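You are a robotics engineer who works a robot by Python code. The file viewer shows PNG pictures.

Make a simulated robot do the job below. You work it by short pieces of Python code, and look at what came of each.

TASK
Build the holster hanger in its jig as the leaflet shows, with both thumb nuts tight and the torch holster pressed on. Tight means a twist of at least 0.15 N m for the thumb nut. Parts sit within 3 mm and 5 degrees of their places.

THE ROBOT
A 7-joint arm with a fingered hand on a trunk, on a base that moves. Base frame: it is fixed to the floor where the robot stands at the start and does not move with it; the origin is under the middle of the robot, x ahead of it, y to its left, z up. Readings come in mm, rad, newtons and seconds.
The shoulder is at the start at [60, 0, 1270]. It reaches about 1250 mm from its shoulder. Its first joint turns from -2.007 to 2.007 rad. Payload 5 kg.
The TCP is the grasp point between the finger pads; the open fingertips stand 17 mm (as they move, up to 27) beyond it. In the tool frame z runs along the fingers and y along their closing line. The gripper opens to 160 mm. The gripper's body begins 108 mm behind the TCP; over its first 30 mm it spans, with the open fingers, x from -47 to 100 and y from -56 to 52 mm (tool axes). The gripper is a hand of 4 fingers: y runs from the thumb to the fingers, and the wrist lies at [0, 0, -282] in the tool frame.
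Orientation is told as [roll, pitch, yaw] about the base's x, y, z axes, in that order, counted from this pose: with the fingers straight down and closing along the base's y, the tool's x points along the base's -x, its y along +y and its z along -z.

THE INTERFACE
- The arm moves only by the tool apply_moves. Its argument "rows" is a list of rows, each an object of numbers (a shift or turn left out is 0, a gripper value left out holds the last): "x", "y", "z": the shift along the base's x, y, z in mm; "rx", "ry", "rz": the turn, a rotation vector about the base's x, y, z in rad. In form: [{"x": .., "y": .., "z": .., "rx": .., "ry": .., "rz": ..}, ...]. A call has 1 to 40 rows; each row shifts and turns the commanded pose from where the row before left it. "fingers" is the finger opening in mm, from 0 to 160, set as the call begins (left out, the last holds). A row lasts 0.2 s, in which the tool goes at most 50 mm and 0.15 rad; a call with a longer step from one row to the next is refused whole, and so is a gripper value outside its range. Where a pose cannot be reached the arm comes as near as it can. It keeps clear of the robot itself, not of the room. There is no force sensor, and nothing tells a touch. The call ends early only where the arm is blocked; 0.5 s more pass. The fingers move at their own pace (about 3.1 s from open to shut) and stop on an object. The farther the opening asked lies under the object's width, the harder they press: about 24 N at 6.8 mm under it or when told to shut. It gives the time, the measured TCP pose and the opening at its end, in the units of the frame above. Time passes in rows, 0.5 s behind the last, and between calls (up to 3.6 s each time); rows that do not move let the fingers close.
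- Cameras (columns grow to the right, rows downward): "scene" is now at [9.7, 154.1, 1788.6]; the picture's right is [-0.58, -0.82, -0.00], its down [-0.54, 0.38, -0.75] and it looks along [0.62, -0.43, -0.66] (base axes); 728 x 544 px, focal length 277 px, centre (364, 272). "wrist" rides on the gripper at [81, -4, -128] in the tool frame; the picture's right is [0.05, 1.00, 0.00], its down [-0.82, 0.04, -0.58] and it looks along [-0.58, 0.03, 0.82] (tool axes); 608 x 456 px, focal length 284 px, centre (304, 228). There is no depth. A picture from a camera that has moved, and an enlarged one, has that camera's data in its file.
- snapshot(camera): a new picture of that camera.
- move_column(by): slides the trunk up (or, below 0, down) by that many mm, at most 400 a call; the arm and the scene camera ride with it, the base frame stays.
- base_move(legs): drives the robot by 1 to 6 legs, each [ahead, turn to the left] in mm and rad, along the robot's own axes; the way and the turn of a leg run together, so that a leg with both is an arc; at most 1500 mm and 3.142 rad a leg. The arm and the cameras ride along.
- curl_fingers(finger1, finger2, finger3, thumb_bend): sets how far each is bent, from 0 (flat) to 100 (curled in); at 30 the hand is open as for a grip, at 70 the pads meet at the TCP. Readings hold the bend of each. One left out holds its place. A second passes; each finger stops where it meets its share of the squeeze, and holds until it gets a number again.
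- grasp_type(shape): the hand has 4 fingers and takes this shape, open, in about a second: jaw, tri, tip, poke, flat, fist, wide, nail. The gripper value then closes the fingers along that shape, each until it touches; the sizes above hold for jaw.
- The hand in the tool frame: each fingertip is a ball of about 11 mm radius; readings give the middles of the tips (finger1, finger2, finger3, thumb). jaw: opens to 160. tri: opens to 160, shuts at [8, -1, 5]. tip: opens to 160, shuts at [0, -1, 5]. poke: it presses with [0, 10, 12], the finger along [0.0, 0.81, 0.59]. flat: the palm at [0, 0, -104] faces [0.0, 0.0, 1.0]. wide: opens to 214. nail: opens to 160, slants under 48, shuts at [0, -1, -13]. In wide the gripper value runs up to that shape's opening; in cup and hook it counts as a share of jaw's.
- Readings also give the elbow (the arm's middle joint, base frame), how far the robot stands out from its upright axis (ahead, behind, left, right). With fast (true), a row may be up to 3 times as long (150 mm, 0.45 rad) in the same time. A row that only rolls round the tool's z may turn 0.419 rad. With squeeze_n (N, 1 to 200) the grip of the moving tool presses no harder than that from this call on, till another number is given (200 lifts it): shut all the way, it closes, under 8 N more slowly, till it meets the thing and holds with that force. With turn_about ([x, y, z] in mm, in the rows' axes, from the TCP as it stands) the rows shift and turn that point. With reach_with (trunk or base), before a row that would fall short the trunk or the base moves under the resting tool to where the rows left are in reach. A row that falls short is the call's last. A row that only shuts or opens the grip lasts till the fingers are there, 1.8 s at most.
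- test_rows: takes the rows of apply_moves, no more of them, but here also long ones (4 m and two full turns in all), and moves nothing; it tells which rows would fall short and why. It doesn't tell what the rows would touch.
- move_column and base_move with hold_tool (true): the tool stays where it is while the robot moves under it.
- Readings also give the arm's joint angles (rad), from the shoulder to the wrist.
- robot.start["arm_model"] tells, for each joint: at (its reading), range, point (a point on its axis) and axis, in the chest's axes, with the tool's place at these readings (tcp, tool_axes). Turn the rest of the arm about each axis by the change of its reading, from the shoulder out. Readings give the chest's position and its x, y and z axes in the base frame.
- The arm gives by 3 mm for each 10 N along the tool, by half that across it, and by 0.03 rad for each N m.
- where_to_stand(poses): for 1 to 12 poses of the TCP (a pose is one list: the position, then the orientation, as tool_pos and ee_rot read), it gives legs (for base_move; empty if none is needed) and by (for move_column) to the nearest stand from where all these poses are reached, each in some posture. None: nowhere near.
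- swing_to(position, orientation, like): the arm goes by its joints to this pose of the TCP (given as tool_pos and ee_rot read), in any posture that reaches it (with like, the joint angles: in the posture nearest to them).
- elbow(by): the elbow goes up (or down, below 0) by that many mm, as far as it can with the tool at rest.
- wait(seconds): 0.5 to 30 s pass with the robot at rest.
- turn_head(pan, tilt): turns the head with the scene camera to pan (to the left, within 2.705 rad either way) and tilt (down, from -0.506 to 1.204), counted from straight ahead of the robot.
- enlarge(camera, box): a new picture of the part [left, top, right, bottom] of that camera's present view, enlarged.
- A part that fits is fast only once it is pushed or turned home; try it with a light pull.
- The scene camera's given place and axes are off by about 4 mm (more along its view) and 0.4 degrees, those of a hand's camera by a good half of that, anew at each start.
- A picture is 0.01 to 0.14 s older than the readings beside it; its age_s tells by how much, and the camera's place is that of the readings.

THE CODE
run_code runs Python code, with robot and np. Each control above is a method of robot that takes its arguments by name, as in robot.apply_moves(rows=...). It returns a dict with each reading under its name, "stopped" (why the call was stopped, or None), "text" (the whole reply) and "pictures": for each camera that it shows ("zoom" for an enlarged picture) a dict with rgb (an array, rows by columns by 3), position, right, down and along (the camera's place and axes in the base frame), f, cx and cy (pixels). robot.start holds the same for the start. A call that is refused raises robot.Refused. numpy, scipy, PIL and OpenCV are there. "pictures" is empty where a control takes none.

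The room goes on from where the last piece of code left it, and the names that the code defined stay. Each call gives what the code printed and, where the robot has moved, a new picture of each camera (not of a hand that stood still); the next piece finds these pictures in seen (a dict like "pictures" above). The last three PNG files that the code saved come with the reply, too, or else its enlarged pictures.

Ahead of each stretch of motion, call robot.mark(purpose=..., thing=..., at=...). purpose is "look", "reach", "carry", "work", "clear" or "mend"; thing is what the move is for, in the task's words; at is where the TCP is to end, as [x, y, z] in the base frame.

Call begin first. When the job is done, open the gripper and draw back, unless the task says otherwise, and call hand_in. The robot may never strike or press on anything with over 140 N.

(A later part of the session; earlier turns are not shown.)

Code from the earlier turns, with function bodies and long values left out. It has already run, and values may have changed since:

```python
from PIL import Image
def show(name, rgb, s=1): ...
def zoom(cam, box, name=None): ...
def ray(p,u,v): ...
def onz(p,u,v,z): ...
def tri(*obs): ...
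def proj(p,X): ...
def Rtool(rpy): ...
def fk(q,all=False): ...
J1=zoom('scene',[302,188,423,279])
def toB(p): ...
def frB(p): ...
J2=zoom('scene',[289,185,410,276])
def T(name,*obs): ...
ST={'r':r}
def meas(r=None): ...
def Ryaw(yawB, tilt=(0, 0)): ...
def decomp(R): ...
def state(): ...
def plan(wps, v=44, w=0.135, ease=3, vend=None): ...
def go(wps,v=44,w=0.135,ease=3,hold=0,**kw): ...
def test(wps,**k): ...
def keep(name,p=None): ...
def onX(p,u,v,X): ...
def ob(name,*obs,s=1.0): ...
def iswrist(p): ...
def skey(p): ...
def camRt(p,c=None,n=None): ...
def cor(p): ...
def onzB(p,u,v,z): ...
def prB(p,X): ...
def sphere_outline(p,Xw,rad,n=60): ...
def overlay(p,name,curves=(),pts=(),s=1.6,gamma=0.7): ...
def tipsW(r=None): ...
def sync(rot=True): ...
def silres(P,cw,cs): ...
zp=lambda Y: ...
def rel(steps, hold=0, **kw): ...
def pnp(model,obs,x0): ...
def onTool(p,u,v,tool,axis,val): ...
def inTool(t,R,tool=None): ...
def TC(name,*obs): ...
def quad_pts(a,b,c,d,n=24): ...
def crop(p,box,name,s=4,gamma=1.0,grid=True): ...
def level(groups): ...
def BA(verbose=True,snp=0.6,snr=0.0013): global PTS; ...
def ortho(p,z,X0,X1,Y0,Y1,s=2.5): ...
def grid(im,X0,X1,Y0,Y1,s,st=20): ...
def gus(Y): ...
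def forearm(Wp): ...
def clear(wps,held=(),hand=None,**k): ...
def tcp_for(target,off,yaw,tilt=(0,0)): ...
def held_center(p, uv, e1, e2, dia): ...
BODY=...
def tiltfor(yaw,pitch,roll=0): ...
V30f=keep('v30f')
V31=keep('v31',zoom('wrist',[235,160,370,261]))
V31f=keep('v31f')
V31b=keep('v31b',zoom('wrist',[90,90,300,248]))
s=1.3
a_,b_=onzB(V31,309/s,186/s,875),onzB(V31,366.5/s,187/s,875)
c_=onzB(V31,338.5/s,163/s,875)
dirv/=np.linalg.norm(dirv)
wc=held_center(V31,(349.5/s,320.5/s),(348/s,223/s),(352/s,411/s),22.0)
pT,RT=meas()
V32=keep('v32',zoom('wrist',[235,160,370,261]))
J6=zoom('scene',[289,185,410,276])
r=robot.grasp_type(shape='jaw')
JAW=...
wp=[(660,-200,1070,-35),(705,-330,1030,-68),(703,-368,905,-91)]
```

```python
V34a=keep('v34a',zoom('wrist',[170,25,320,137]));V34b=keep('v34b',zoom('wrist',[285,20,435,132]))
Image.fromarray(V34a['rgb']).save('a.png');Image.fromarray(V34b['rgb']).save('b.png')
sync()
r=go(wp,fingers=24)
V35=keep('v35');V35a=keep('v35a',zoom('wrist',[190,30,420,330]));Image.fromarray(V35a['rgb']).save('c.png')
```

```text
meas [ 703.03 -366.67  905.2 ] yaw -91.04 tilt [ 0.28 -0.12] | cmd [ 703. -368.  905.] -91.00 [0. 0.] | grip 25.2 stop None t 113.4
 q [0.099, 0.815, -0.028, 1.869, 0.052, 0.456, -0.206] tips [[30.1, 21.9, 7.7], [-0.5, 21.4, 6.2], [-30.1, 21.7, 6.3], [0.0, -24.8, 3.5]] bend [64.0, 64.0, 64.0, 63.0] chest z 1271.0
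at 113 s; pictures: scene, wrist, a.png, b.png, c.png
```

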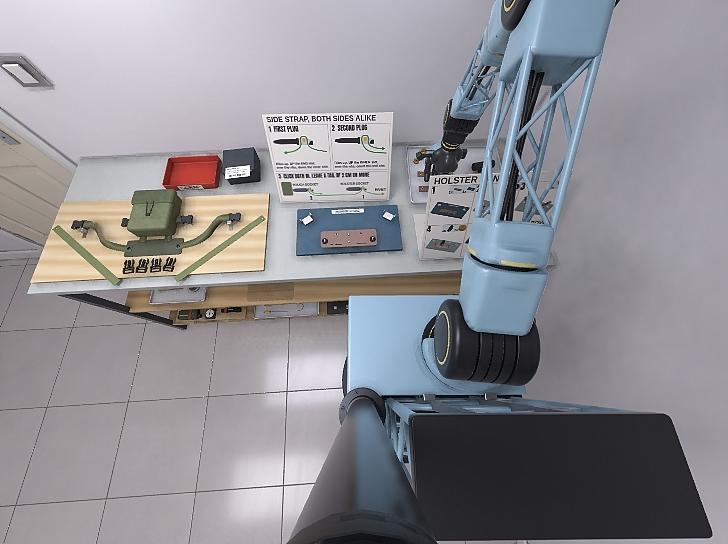

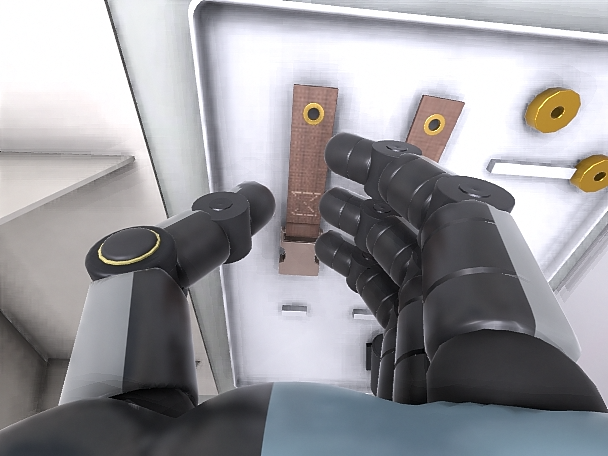

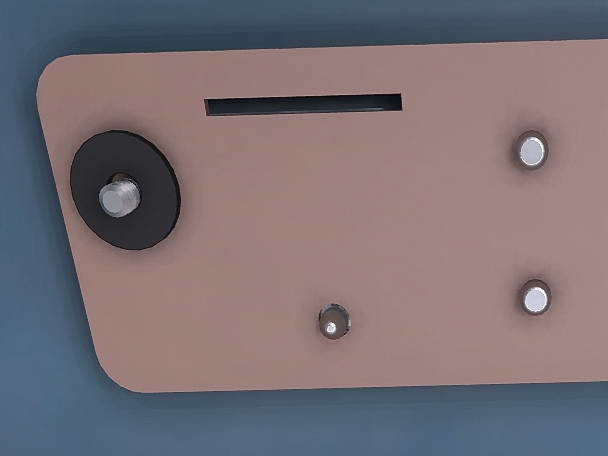

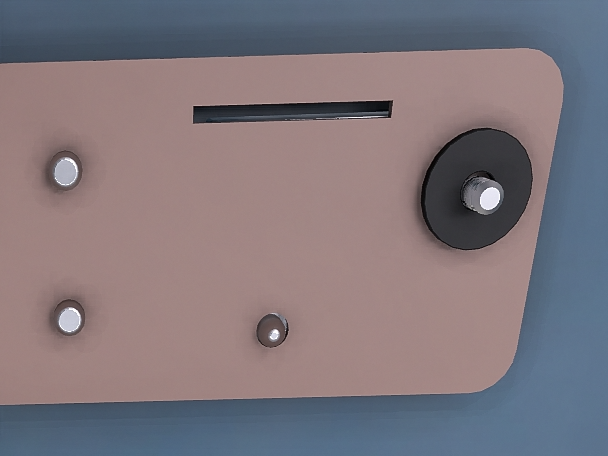

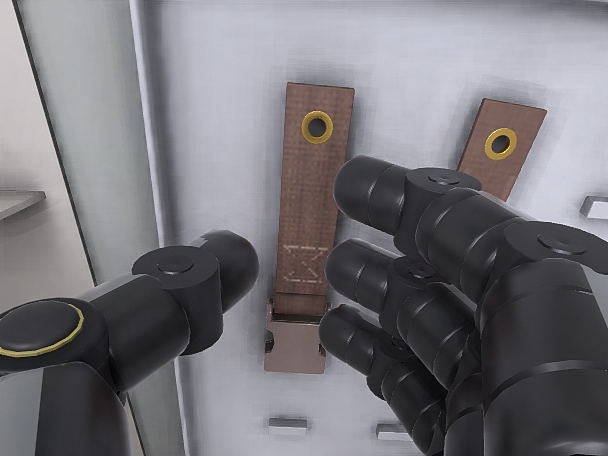

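```python
ob('studR',(V34a,112.5,200));ob('tipR',(V34a,330.5,328));ob('snapNear',(V34a,532,151),(V34b,66,171.5));ob('snapFar',(V34a,536,299),(V34b,69.5,319));ob('tipL',(V34b,274.5,335));ob('studL',(V34b,490,198))
ob('slotR o',(V34a,205.5,107.5));ob('slotR i',(V34a,401.5,101.5));ob('slotL i',(V34b,193.5,115))
BA(['stud','snap','slot','tip','nest'])
V35b=keep('v35b',zoom('wrist',[265,70,366,146]));V35c=keep('v35c',zoom('wrist',[245,185,366,285]));V35d=keep('v35d',zoom('wrist',[385,80,486,156]))
overlay(V35b,'a.png',s=1.3,gamma=0.8);overlay(V35c,'b.png',s=1.5,gamma=0.7);overlay(V35d,'c.png',s=1.3,gamma=0.8)
```

```text
wrist [ 2.51 -0.1  -0.76] [-0.17  0.18  0.26] +- [0.51 0.53 0.84] [0.09 0.12 0.09]
scene [-0.95 -0.94  0.79] [0.1  0.38 0.09]
rms 0.4928734920366491
nestL if [586.79  99.64 872.51] sd [0.59 0.77 1.19] maxres 0.4
nestL in [567.34 127.43 872.43] sd [0.61 0.8  1.2 ] maxres 0.5
nestL of [607.19 114.57 872.51] sd [0.79 0.84 1.22] maxres 0.2
nestL on [587.77 141.17 872.62] sd [0.7  0.93 1.21] maxres 1.5
nestR if [ 585.98 -157.73  872.51] sd [0.75 0.58 1.22] maxres 0.0
nestR in [ 566.4  -185.77  872.52] sd [0.75 0.58 1.22] maxres 0.4
nestR of [ 606.43 -172.85  872.51] sd [0.77 0.58 1.22] maxres 0.2
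nestR on [ 587.57 -199.51  872.53] sd [0.77 0.61 1.22] maxres 0.9
slotL i [479.25  -1.99 875.18] sd [0.44 0.49 1.13] maxres 1.0
slotR i [479.   -54.32 875.14] sd [0.43 0.45 1.15] maxres 0.5
slotR o [478.74 -94.16 875.15] sd [0.42 0.44 1.14] maxres 0.3
snapFar [516.07 -28.46 878.99] sd [0.42 0.45 1.07] maxres 0.6
snapNear [488.15 -28.26 878.92] sd [0.41 0.45 1.06] maxres 0.7
studL [494.54  56.76 886.84] sd [0.49 0.62 1.19] maxres 0.6
studR [ 493.6  -113.36  886.77] sd [0.44 0.44 1.19] maxres 1.7
tipL [520.44  16.51 879.04] sd [0.45 0.52 1.08] maxres 1.0
tipR [520.24 -73.73 879.  ] sd [0.41 0.41 1.07] maxres 1.6
at 113 s; pictures: a.png, b.png, c.png
```

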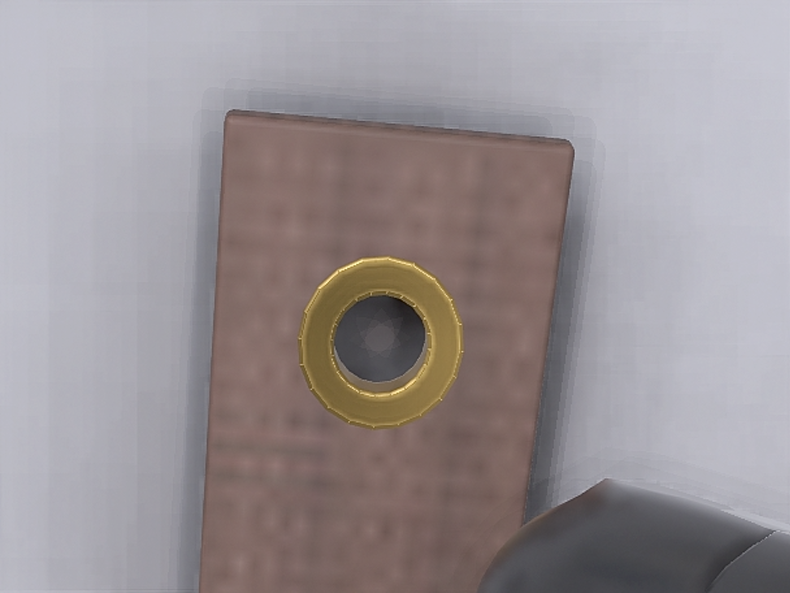

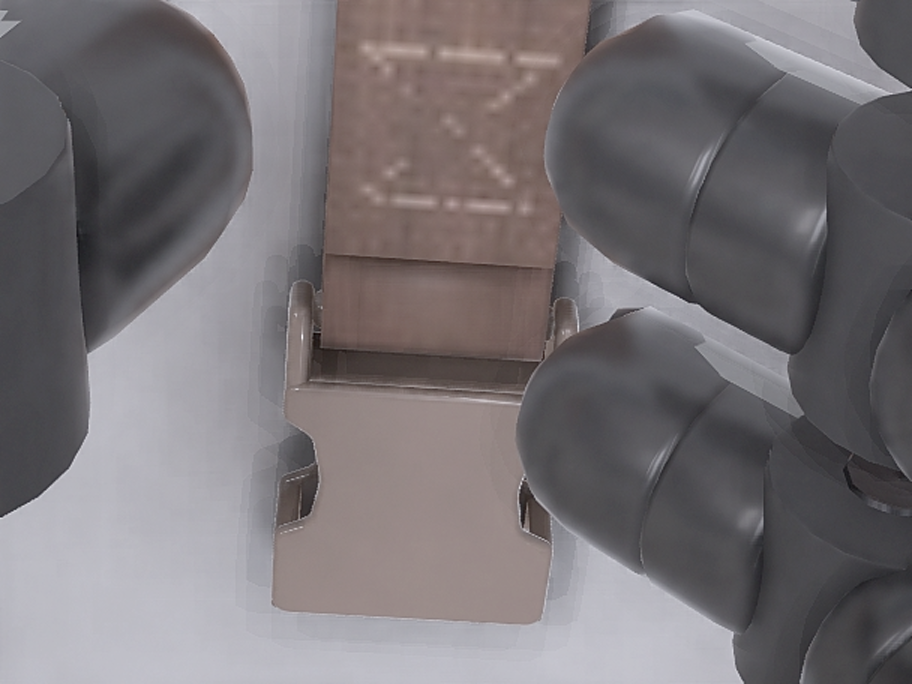

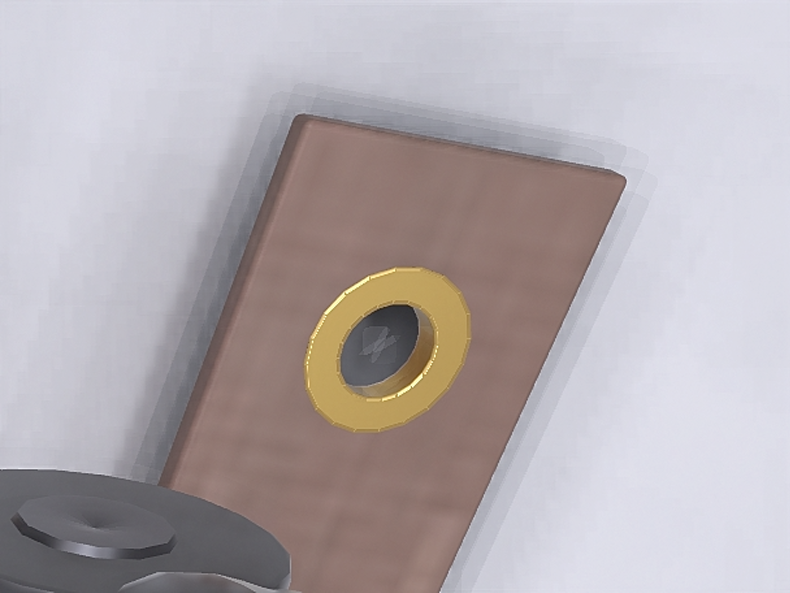

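```python
V35n=keep('v35n',zoom('wrist',[490,75,608,200]))
s=1.3
g1=TC('g1',(V30f,495.5,44.5),(V35d,387/s,350.5/s));TC('nut2',(V30f,425,173),(V35,557,112))
for z in (858,860,862):
    a_,b_=onzB(V35b,214/s,328/s,z),onzB(V35b,549/s,358/s,z);g=onzB(V35b,381/s,344/s,z)
    l2,r2=onzB(V35c,325/1.5,253/1.5,z),onzB(V35c,553/1.5,269/1.5,z);m=(l2+r2)/2
    print(z,'g2',g,'w',np.linalg.norm(a_-b_),'w2',np.linalg.norm(l2-r2),'loop start',m,'dir',np.degrees(np.arctan2(*(g-m)[1::-1])),'grommet od',np.linalg.norm(onzB(V35b,299/s,342/s,z)-onzB(V35b,463/s,346/s,z)),'id',np.linalg.norm(onzB(V35b,332/s,342/s,z)-onzB(V35b,431/s,346/s,z)))
for z in (862,864,866):
    a_,b_=onzB(V35c,273/1.5,600/1.5,z),onzB(V35c,545/1.5,612/1.5,z);print(z,'buckle end',onzB(V35c,408/1.5,617/1.5,z),np.linalg.norm(a_-b_),'frame',onzB(V35c,300/1.5,281/1.5,z-2))
```

```text
g1 [ 782.8  -331.23  861.77] [0.61, 0.61]
nut2 [ 850.63 -321.41  863.46] [0.79, 0.79]
858 g2 [ 711.15 -327.86  858.  ] w 25.691691531656186 w2 25.22995915157633 loop start [ 707.23 -406.48  858.  ] dir 87.1448071435683 grommet od 12.520964108717054 id 7.564549375955488
860 g2 [ 711.05 -327.38  860.  ] w 25.40168389102431 w2 24.945163542934562 loop start [ 707.17 -405.11  860.  ] dir 87.14480714356816 grommet od 12.379627550354074 id 7.479160793648079
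862 g2 [ 710.95 -326.91  862.  ] w 25.11167625039231 w2 24.66036793429313 loop start [ 707.12 -403.75  862.  ] dir 87.14480714356819 grommet od 12.23829099199121 id 7.393772211340785
862 buckle end [ 704.86 -457.01  862.  ] 33.49142178076821 frame [ 691.97 -408.16  860.  ]
864 buckle end [ 704.83 -455.04  864.  ] 33.10463883106758 frame [ 692.09 -406.76  862.  ]
866 buckle end [ 704.8  -453.06  866.  ] 32.71785588136717 frame [ 692.21 -405.36  864.  ]
at 113 s; pictures: 218_zoom.png
```

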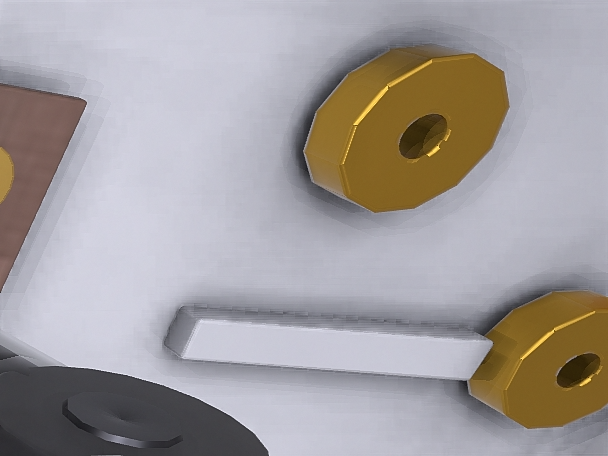

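```python
g2=np.array([711.0,-327.1,861.0]);yw=-92.9
tg=tcp_for(g2,[40,-4.0,16.3],yw);print(tg)
sync()
r=go([(tg[0]-0.5,tg[1],tg[2]+10,yw),(tg[0],tg[1],tg[2],yw)],v=12,ease=2)
r=rel([],hold=4,fingers=0,squeeze_n=10)
V36=keep('v36');V36a=keep('v36a',zoom('wrist',[215,80,395,215]));V36b=keep('v36b',zoom('wrist',[215,190,395,325]))
overlay(V36a,'a.png',s=1.3,gamma=0.7);overlay(V36b,'b.png',s=1.3,gamma=0.7)
```

```text
[ 712.97 -367.25  877.3 ]
meas [ 714.22 -366.72  877.1 ] yaw -92.82 tilt [-0.34  0.07] | cmd [ 712.97 -367.25  877.3 ] -92.90 [0. 0.] | grip 25.6 stop None t 114.6
 q [0.084, 0.874, -0.04, 1.827, 0.063, 0.438, -0.175] tips [[30.0, 23.2, 5.7], [-0.5, 21.4, 6.2], [-30.1, 21.7, 6.3], [0.0, -24.8, 3.5]] bend [64.0, 64.0, 64.0, 63.0] chest z 1271.0
meas [ 713.41 -366.57  878.5 ] yaw -92.82 tilt [-0.35 -0.04] | cmd [ 712.97 -367.25  877.3 ] -92.90 [0. 0.] | grip 8.9 stop None t 116.4
 q [0.084, 0.873, -0.04, 1.829, 0.063, 0.438, -0.175] tips [[30.2, 13.2, 6.0], [-0.1, 12.4, 5.7], [-29.5, 11.6, 6.0], [-0.7, -14.5, 2.1]] bend [69.0, 70.0, 70.0, 67.0] chest z 1271.0
at 116 s; pictures: scene, wrist, a.png, b.png
```

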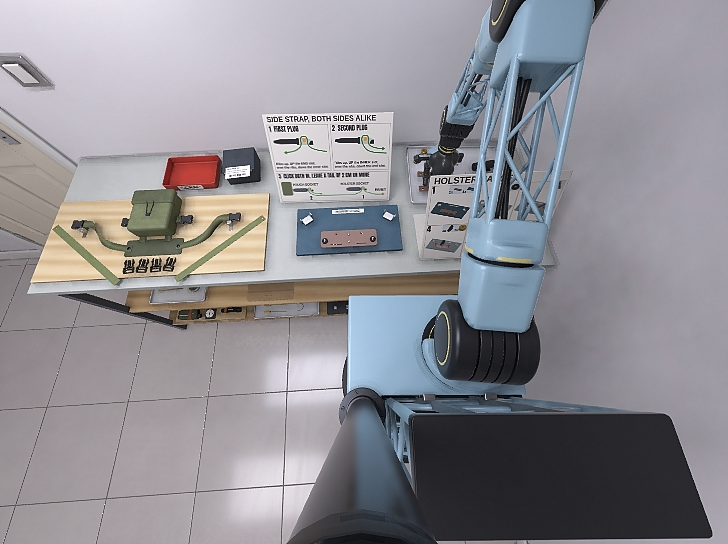

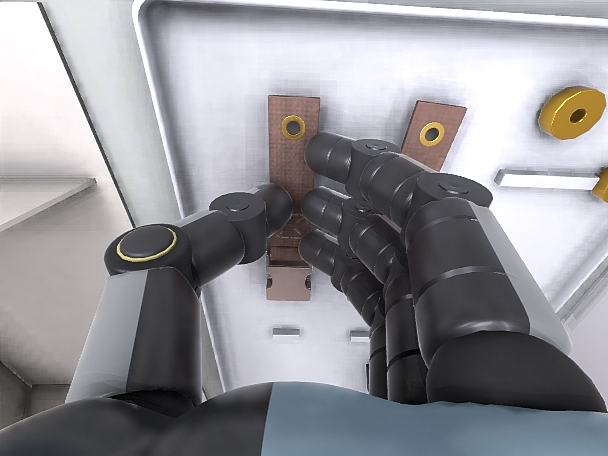

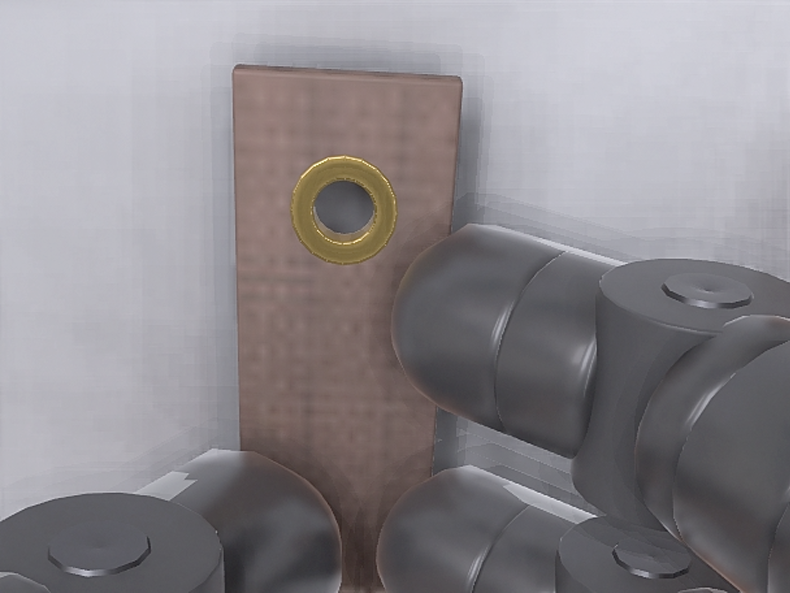

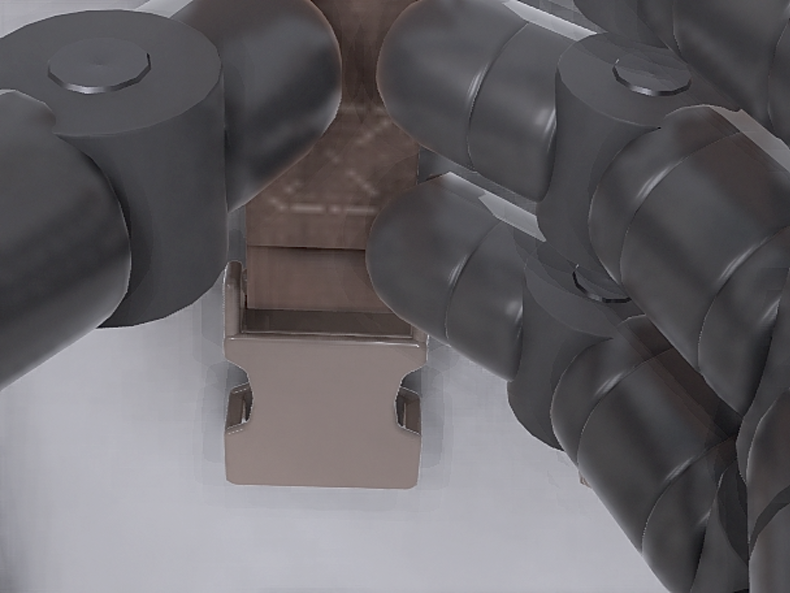

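```python
robot.mark(purpose='carry',thing='strap',at=list(frB([527,80,899])))
r=rel([(0,0,3),(0,0,6),(0,0,9),(0,0,12)])
V37=keep('v37');V37a=keep('v37a',zoom('wrist',[215,80,395,215]));V37b=keep('v37b',zoom('wrist',[215,190,395,325]))
overlay(V37a,'a.png',s=1.3,gamma=0.7);overlay(V37b,'b.png',s=1.3,gamma=0.7)
```

```text
meas [ 712.64 -366.33  907.5 ] yaw -92.82 tilt [-0.23 -0.05] | cmd [ 712.97 -367.25  907.3 ] -92.90 [0. 0.] | grip 7.7 stop None t 117.6
 q [0.082, 0.822, -0.042, 1.843, 0.059, 0.475, -0.173] tips [[29.3, 10.1, 5.5], [-0.4, 11.0, 5.3], [-29.5, 11.6, 6.0], [-0.8, -15.5, 3.4]] bend [70.0, 70.0, 70.0, 68.0] chest z 1271.0
at 118 s; pictures: scene, wrist, a.png, b.png
```

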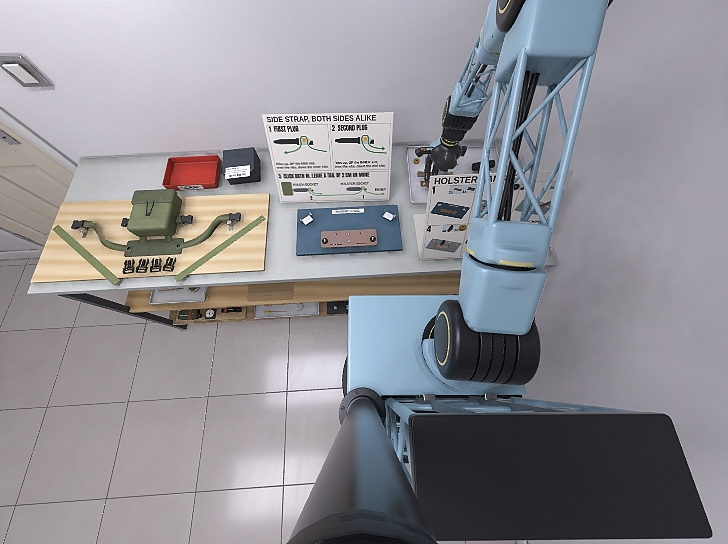

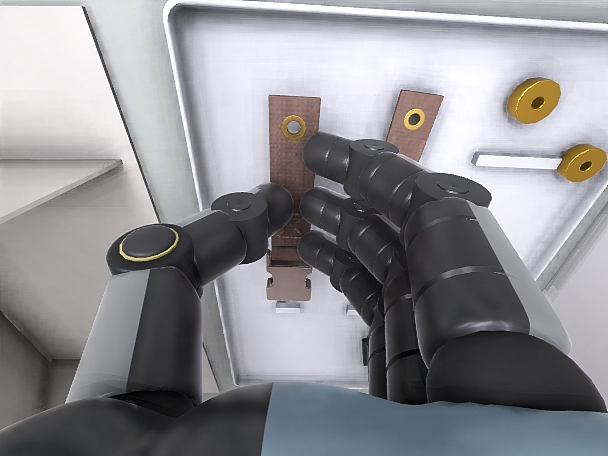

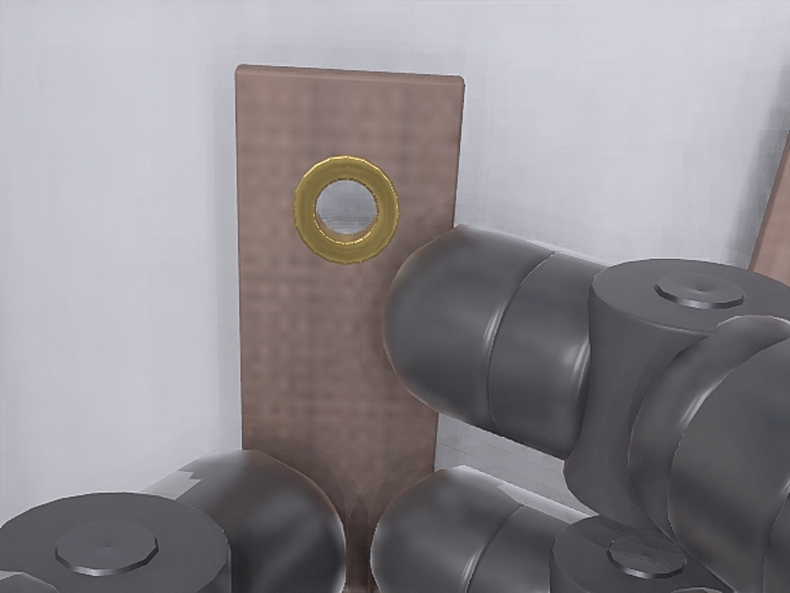

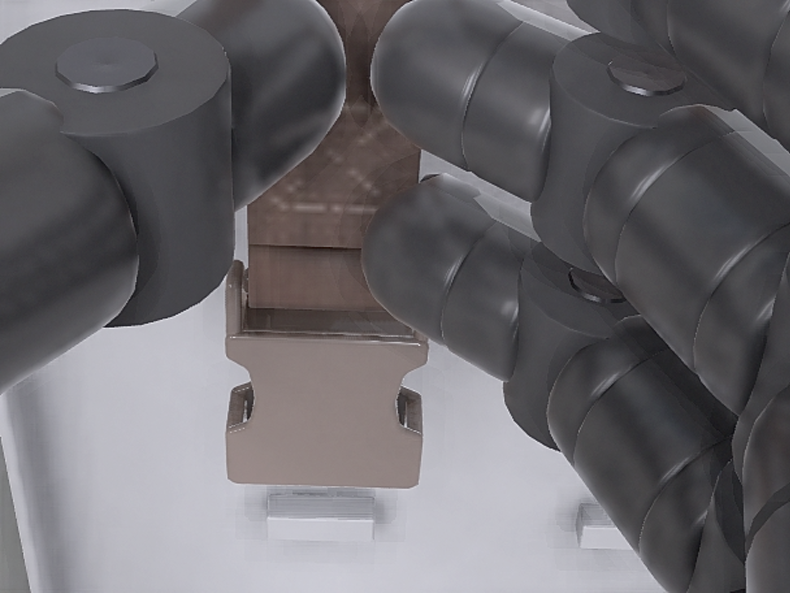

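```python
s=1.3
gt=onTool(V37a,346/s,210/s,meas(),2,17.5);bt=onTool(V37b,323/s,486/s,meas(),2,15);print(gt,bt,np.linalg.norm(onTool(V37a,237/s,205/s,meas(),2,17.5)-onTool(V37a,456/s,215/s,meas(),2,17.5)))
dy=np.degrees(np.arctan2(gt[1]-bt[1],gt[0]-bt[0]));print('strap axis in tool',dy)
nL=np.mean([PTS['nestL '+k] for k in('if','in','of','on')],0);nR=np.mean([PTS['nestR '+k] for k in('if','in','of','on')],0)
aL=np.degrees(np.arctan2(*(nL-PTS['studL'])[1::-1]));aR=np.degrees(np.arctan2(*(nR-PTS['studR'])[1::-1]));print(nL,nR,aL,aR)
yw=aL+dy
hov=tcp_for([494.5,56.7,899],gt,yw);print(hov,yw)
held=[((x,-4+y,22),6) for x in(54,0,-45,-88) for y in(-14,14)]
sync()
wp=[(705,-335,1020,-72),(665,-215,1070,-38),(570,-20,1040,8),(hov[0]+3,hov[1]-5,955,yw-3),(hov[0],hov[1],hov[2],yw)]
clear(wp,held,hand=JAW)
```

```text
[38.42 -2.7  17.5 ] [-89.81  -3.22  15.  ] 25.204813074850332
strap axis in tool 0.22891607480933907
[587.27 120.7  872.52] [ 586.6  -178.97  872.52] 34.58953906534358 -35.20188241861458
[524.49  80.85 916.5 ] 34.81845514015292
20 rows {'hanger leaflet': (52, [666.0, -217.0, 1069.0, -38.0], (0, -60, -58)), 'strap leaflet': (50, [646.0, -172.0, 1068.0, -27.0], (-88, 10, 22)), 'back wall': (161, [713.0, -366.0, 908.0, -93.0], (30, 58, -55)), 'side wall': (311, [713.0, -366.0, 908.0, -93.0], (-88, 10, 22))}
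at 118 s; pictures: none, as the robot has not moved
```

```python
r=go(wp,ease=3)
V38=keep('v38');V38a=keep('v38a',zoom('wrist',[215,60,395,195]));V38b=keep('v38b',zoom('wrist',[215,210,375,330]));J7=zoom('scene',[285,190,365,255])
overlay(V38a,'a.png',s=1.3,gamma=0.8);overlay(V38b,'b.png',s=1.3,gamma=0.8);Image.fromarray(J7['rgb']).save('c.png')
```

```text
meas [525.32  80.31 917.9 ] yaw 34.55 tilt [ 0.   -0.21] | cmd [524.49  80.85 916.5 ] 34.82 [0. 0.] | grip 7.7 stop None t 122.1
 q [-0.424, 0.752, 0.332, 2.075, -0.606, 0.407, -0.997] tips [[29.3, 10.1, 5.5], [-0.3, 11.0, 5.9], [-29.5, 11.6, 6.0], [-0.8, -15.5, 3.4]] bend [70.0, 70.0, 70.0, 68.0] chest z 1270.9
at 122 s; pictures: scene, wrist, a.png, b.png, c.png
```

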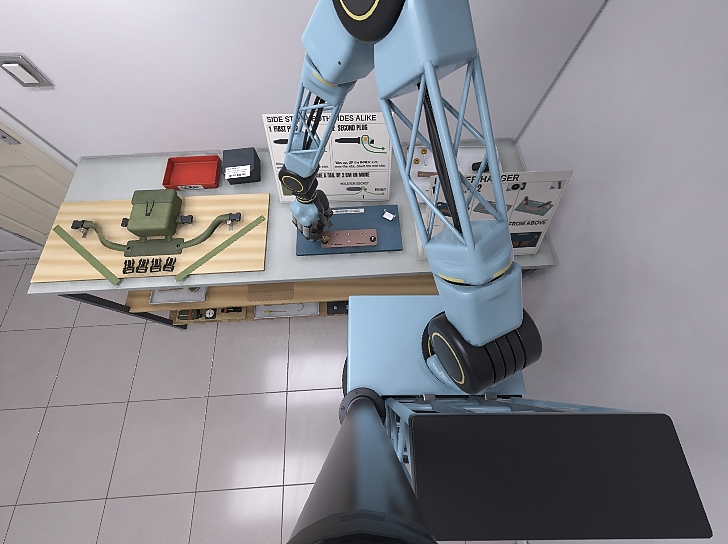

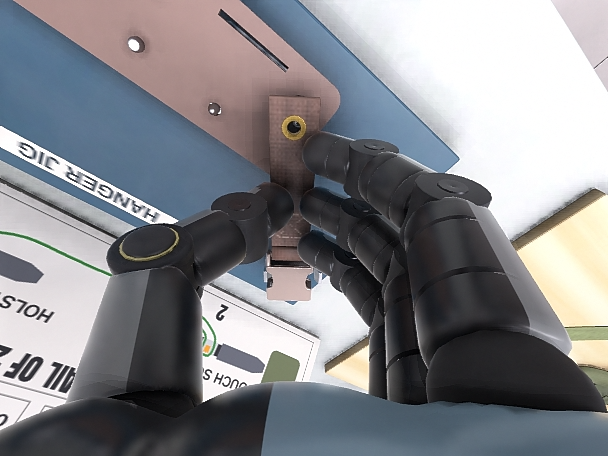

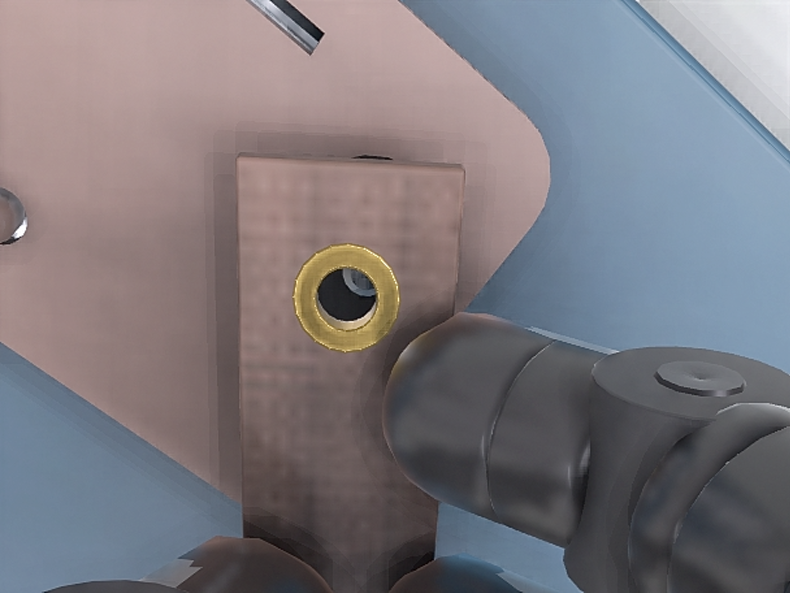

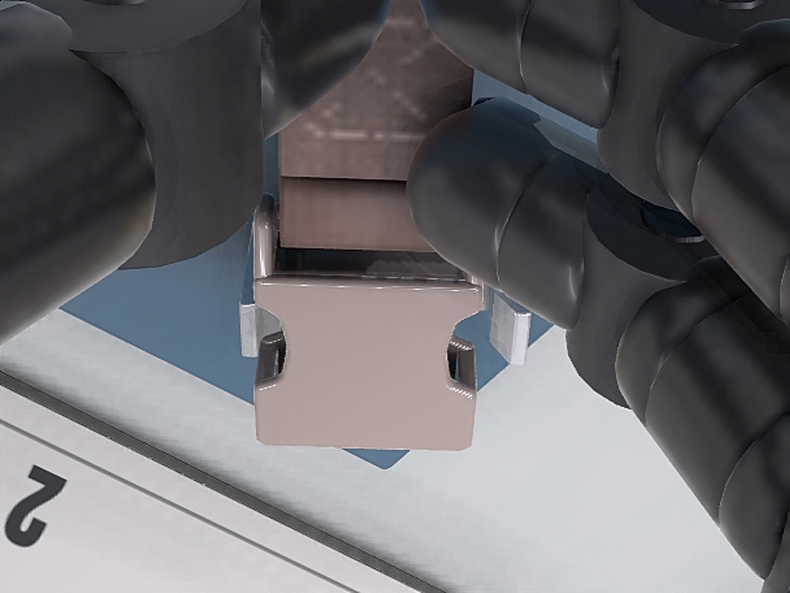

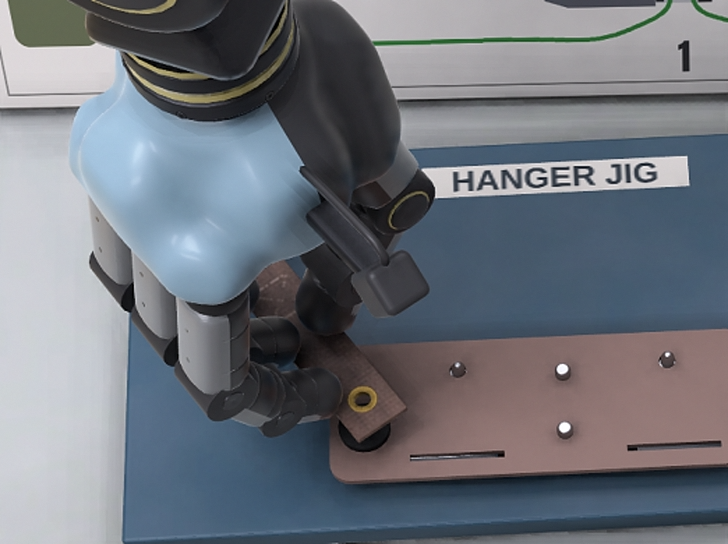

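```python
s=1.3;pT,RT=meas();zg=toB(pT)[2]-17.5
g=onzB(V38a,346.5/s,298/s,zg);st=onzB(V38a,365.5/s,275.5/s,886.8);print('grommet',g,'stud',st,'d',st-g)
TC('cheek top',(J2,126.5,164.5),(J1,111.5,234.5));TC('cheek top2',(J2,67.5,201.5),(J1,71,289))
b=onzB(V38b,364/s,447/s,zg+2.5)
for z in (882,885):
    c1,c2=onzB(V38b,247.5/s,355/s,z),onzB(V38b,517.5/s,363/s,z);cm=(c1+c2)/2
    print(z,cm,np.linalg.norm(c1-c2),'nest dir',np.degrees(np.arctan2(*(cm-st)[1::-1])),'strap dir',np.degrees(np.arctan2(*(b-g)[1::-1])))
```

```text
grommet [495.41  53.95 900.4 ] stud [495.19  56.25 886.8 ] d [ -0.22   2.3  -13.6 ]
cheek top [610.69 110.27 884.06] [0.06, 0.06]
cheek top2 [585.86 145.73 884.74] [0.12, 0.12]
882 [600.93 129.19 882.  ] 44.641514674298584 nest dir 34.60028920400736 strap dir 34.46739751502476
885 [598.32 127.41 885.  ] 43.82019594029829 nest dir 34.60495926134616 strap dir 34.46739751502476
at 122 s; pictures: none, as the robot has not moved
```

```python
r=rel([(-0.15,1.5,-1.5,0.1),(-0.1,0.8,-2.5),(0,0,-3),(0,0,-4),(0,0,-4),(0,0,-2.5),(0,0,-1.5)])
V39=keep('v39');V39a=keep('v39a',zoom('wrist',[215,60,395,195]));V39b=keep('v39b',zoom('wrist',[215,210,375,330]))
overlay(V39a,'a.png',s=1.3,gamma=0.8);overlay(V39b,'b.png',s=1.3,gamma=0.8)
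```

```text
meas [524.96  81.46 898.  ] yaw 34.55 tilt [ 0.   -0.21] | cmd [524.24  83.15 897.5 ] 34.92 [0. 0.] | grip 7.6 stop None t 123.7
 q [-0.449, 0.784, 0.305, 2.066, -0.621, 0.377, -0.976] tips [[29.3, 10.1, 5.5], [-0.3, 11.0, 5.9], [-29.5, 11.6, 6.0], [-0.8, -15.5, 3.4]] bend [70.0, 70.0, 70.0, 68.0] chest z 1270.9
at 124 s; pictures: scene, wrist, a.png, b.png
```

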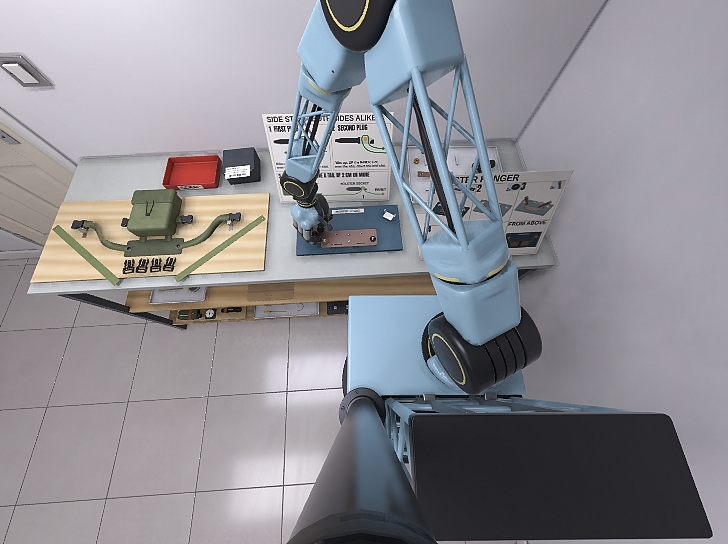

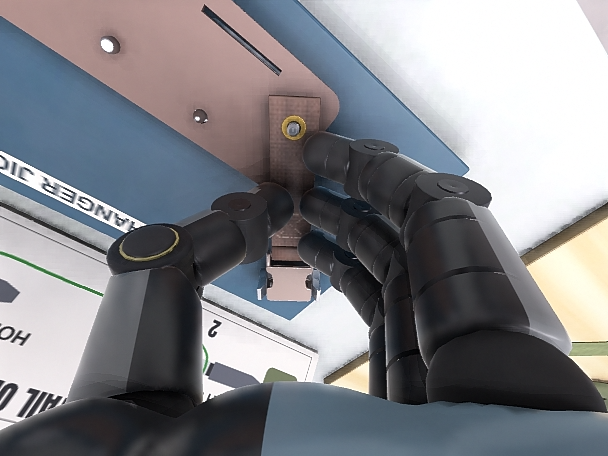

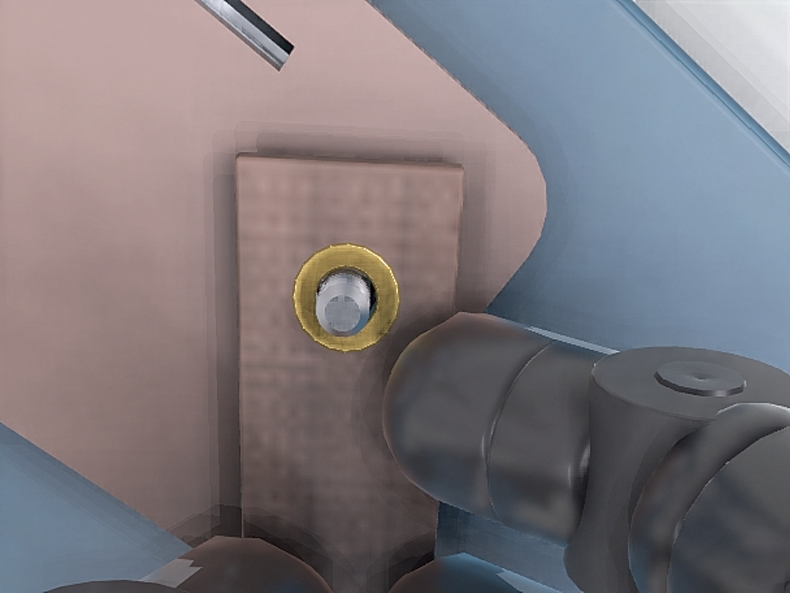

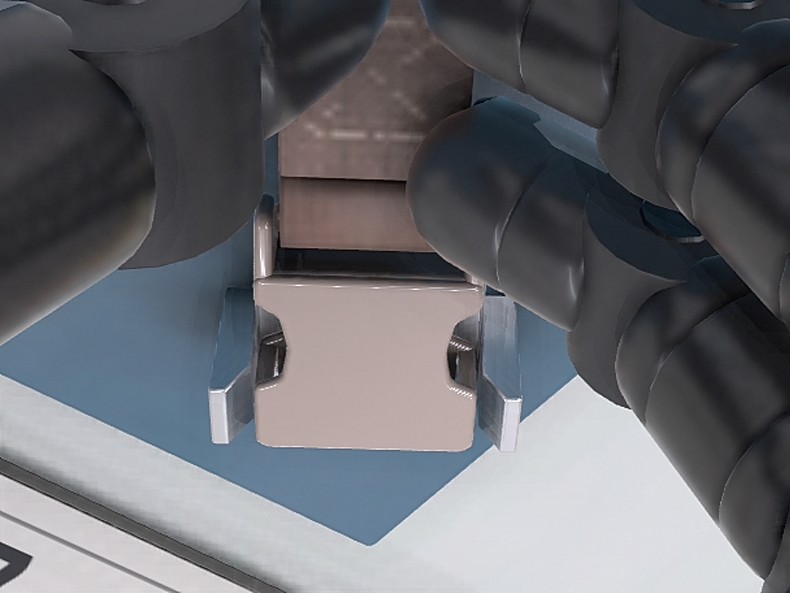

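```python
robot.mark(purpose='clear',thing='strap',at=list(frB([526,78,930])))
r=rel([(0,0,0),(0,0,0.5),(0,0,3),(0,0,9)],fingers=25)
sync()
robot.mark(purpose='reach',thing='strap',at=list(frB([785,-371,877])))
wp=[(530,72,960,30),(580,-40,1040,4),(675,-225,1070,-40),(765,-350,1010,-76),(783,-371,905,-92.9)]
clear(wp,hand=JAW)
r=go(wp,ease=3)
V40=keep('v40');V40b=keep('v40b',zoom('wrist',[245,70,366,161]));V40c=keep('v40c',zoom('wrist',[235,185,366,285]));J8=zoom('scene',[289,185,410,276])
overlay(V40b,'a.png',s=1.3,gamma=0.8);overlay(V40c,'b.png',s=1.3,gamma=0.7);Image.fromarray(J8['rgb']).save('c.png')
```

```text
meas [524.97  82.45 910.  ] yaw 34.49 tilt [ 0.   -0.21] | cmd [524.24  83.15 910.  ] 34.92 [0. 0.] | grip 25.3 stop None t 125.7
 q [-0.436, 0.763, 0.323, 2.072, -0.613, 0.396, -0.984] tips [[29.9, 22.6, 5.9], [0.4, 22.9, 5.9], [-30.3, 22.8, 7.2], [-0.3, -25.1, 3.8]] bend [64.0, 64.0, 64.0, 64.0] chest z 1271.0
20 rows {'hanger leaflet': (54, [656.0, -193.0, 1068.0, -32.0], (0, -60, -58)), 'strap leaflet': (57, [725.0, -297.0, 1052.0, -58.0], (30, 45, -13)), 'back wall': (91, [783.0, -371.0, 905.0, -93.0], (30, 58, -55)), 'side wall': (336, [783.0, -371.0, 905.0, -93.0], (-59, 6, -140))}
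meas [ 782.66 -371.12  904.9 ] yaw -92.48 tilt [ 0.17 -0.01] | cmd [ 783. -371.  905.] -92.90 [0. 0.] | grip 25.3 stop None t 130.1
 q [0.08, 0.911, -0.037, 1.632, 0.058, 0.6, -0.164] tips [[29.9, 22.6, 5.9], [0.4, 22.9, 5.9], [-30.3, 22.8, 7.2], [-0.3, -25.1, 3.8]] bend [64.0, 64.0, 63.0, 64.0] chest z 1271.1
at 130 s; pictures: scene, wrist, a.png, b.png, c.png
```

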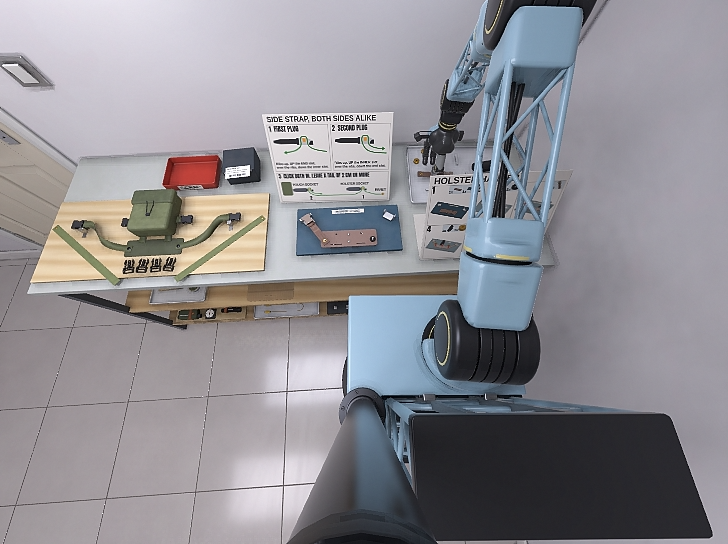

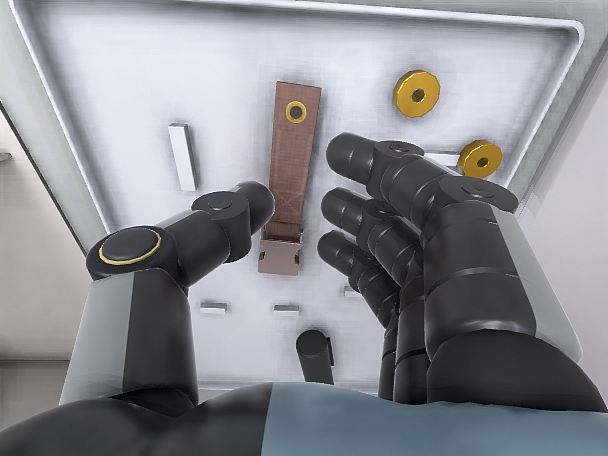

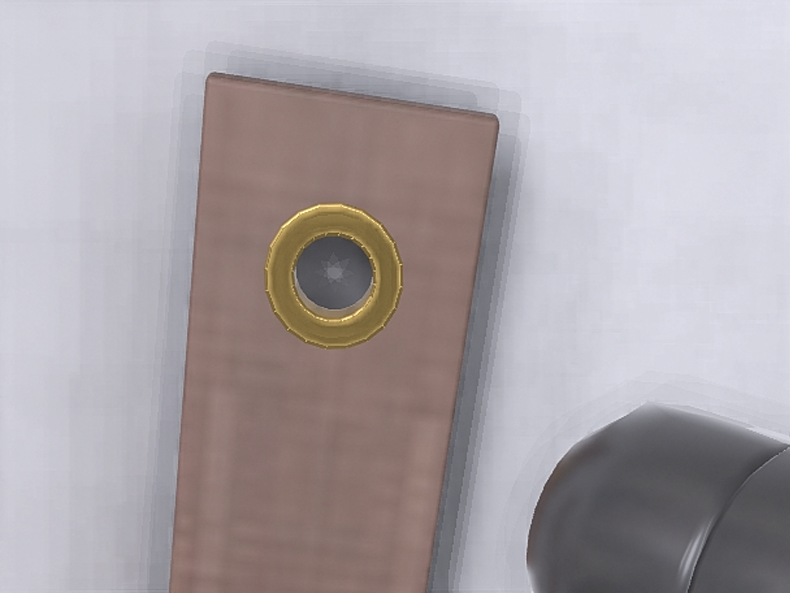

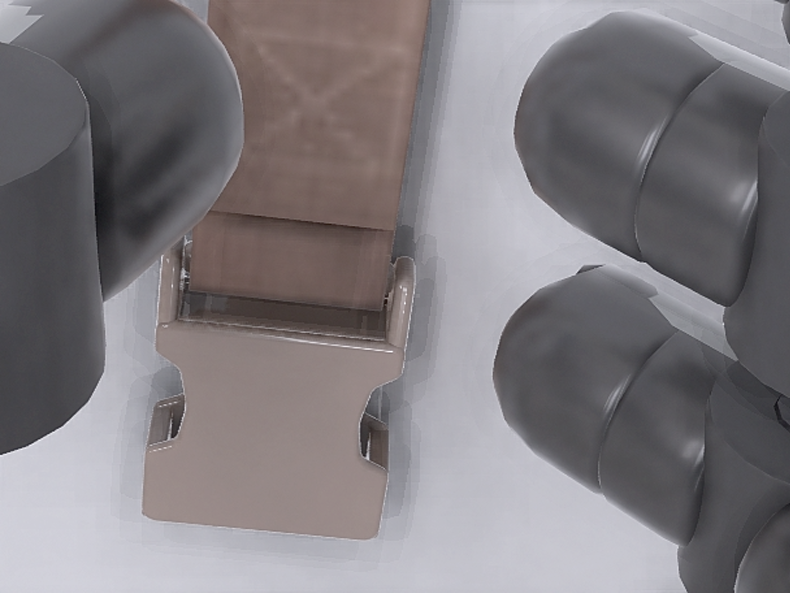

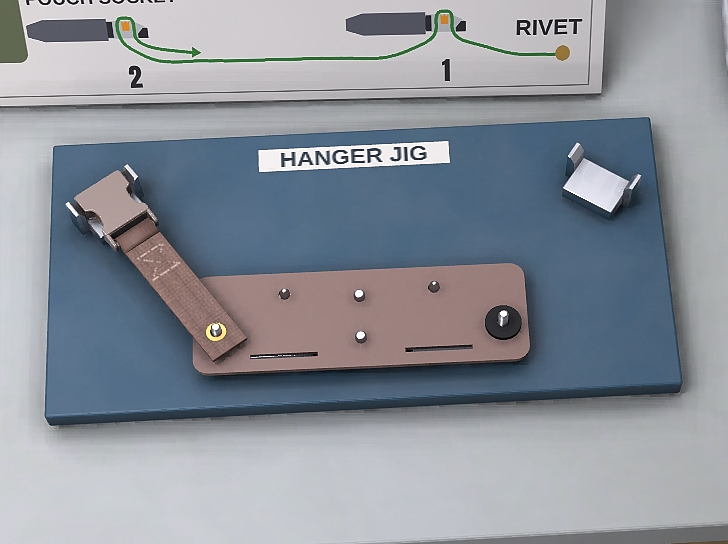

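```python
s=1.3
V40n=keep('v40n',zoom('wrist',[380,55,540,190]));V40h=keep('v40h',zoom('wrist',[265,315,366,391]))
g1=onzB(V40b,334/s,276.5/s,861);m=onzB(V40c,292/s,220.5/s,861);b=onzB(V40c,260/s,530/s,863.5)
print(g1,m,b,np.degrees(np.arctan2(*(g1-m)[1::-1])),np.degrees(np.arctan2(*(g1-b)[1::-1])),np.linalg.norm(onzB(V40b,194/s,255/s,861)-onzB(V40b,474/s,298/s,861)))
yw=np.degrees(np.arctan2(*(g1-b)[1::-1]))-180
tg=tcp_for(g1,[39.5,-3.2,16.3],yw);print(tg,yw)
sync()
r=go([(tg[0],tg[1],tg[2]+10,yw),(tg[0],tg[1],tg[2],yw)],v=12,ease=2)
r=rel([],hold=4,fingers=0,squeeze_n=10)
if 5<r['grip_width']<12:
    robot.mark(purpose='carry',thing='strap',at=list(frB([527,-135,898])))
    r=rel([(0,0,3),(0,0,6),(0,0,9),(0,0,12)])
V41a=keep('v41a',zoom('wrist',[215,80,395,215]));V41b=keep('v41b',zoom('wrist',[215,190,395,325]))
overlay(V41a,'a.png',s=1.3,gamma=0.7);overlay(V41b,'b.png',s=1.3,gamma=0.7);overlay(V40n,'c.png',s=1.5,gamma=0.8)
```

```text
[ 781.99 -331.74  861.  ] [ 771.66 -408.51  861.  ] [ 765.47 -459.19  863.5 ] 82.33771908196478 82.61537620323293 25.09784246358907
[ 780.09 -371.33  877.3 ] -97.38462379676707
meas [ 780.11 -372.38  877.5 ] yaw -97.29 tilt [-0.17  0.02] | cmd [ 780.09 -371.33  877.3 ] -97.38 [0. 0.] | grip 25.3 stop None t 131.3
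 q [0.066, 0.949, -0.058, 1.632, 0.084, 0.562, -0.099] tips [[29.9, 22.6, 5.9], [0.4, 22.9, 5.9], [-30.3, 22.8, 7.2], [-0.3, -25.1, 3.8]] bend [64.0, 64.0, 63.0, 64.0] chest z 1271.1
meas [ 779.81 -371.36  879.  ] yaw -97.29 tilt [-0.19 -0.09] | cmd [ 780.09 -371.33  877.3 ] -97.38 [0. 0.] | grip 8.9 stop None t 133.0
 q [0.066, 0.948, -0.058, 1.632, 0.084, 0.564, -0.099] tips [[30.4, 13.0, 4.9], [0.0, 11.9, 4.9], [-30.3, 10.7, 5.2], [0.8, -14.9, 3.3]] bend [69.0, 70.0, 70.0, 68.0] chest z 1271.1
meas [ 780.97 -371.23  908.5 ] yaw -97.29 tilt [-0.19 -0.09] | cmd [ 780.09 -371.33  907.3 ] -97.38 [0. 0.] | grip 7.7 stop None t 134.3
 q [0.063, 0.901, -0.059, 1.646, 0.08, 0.595, -0.098] tips [[30.1, 12.0, 4.9], [0.2, 10.8, 5.2], [-30.0, 9.6, 6.3], [-0.4, -14.0, 2.6]] bend [70.0, 70.0, 70.0, 68.0] chest z 1271.1
at 134 s; pictures: scene, wrist, a.png, b.png, c.png
```

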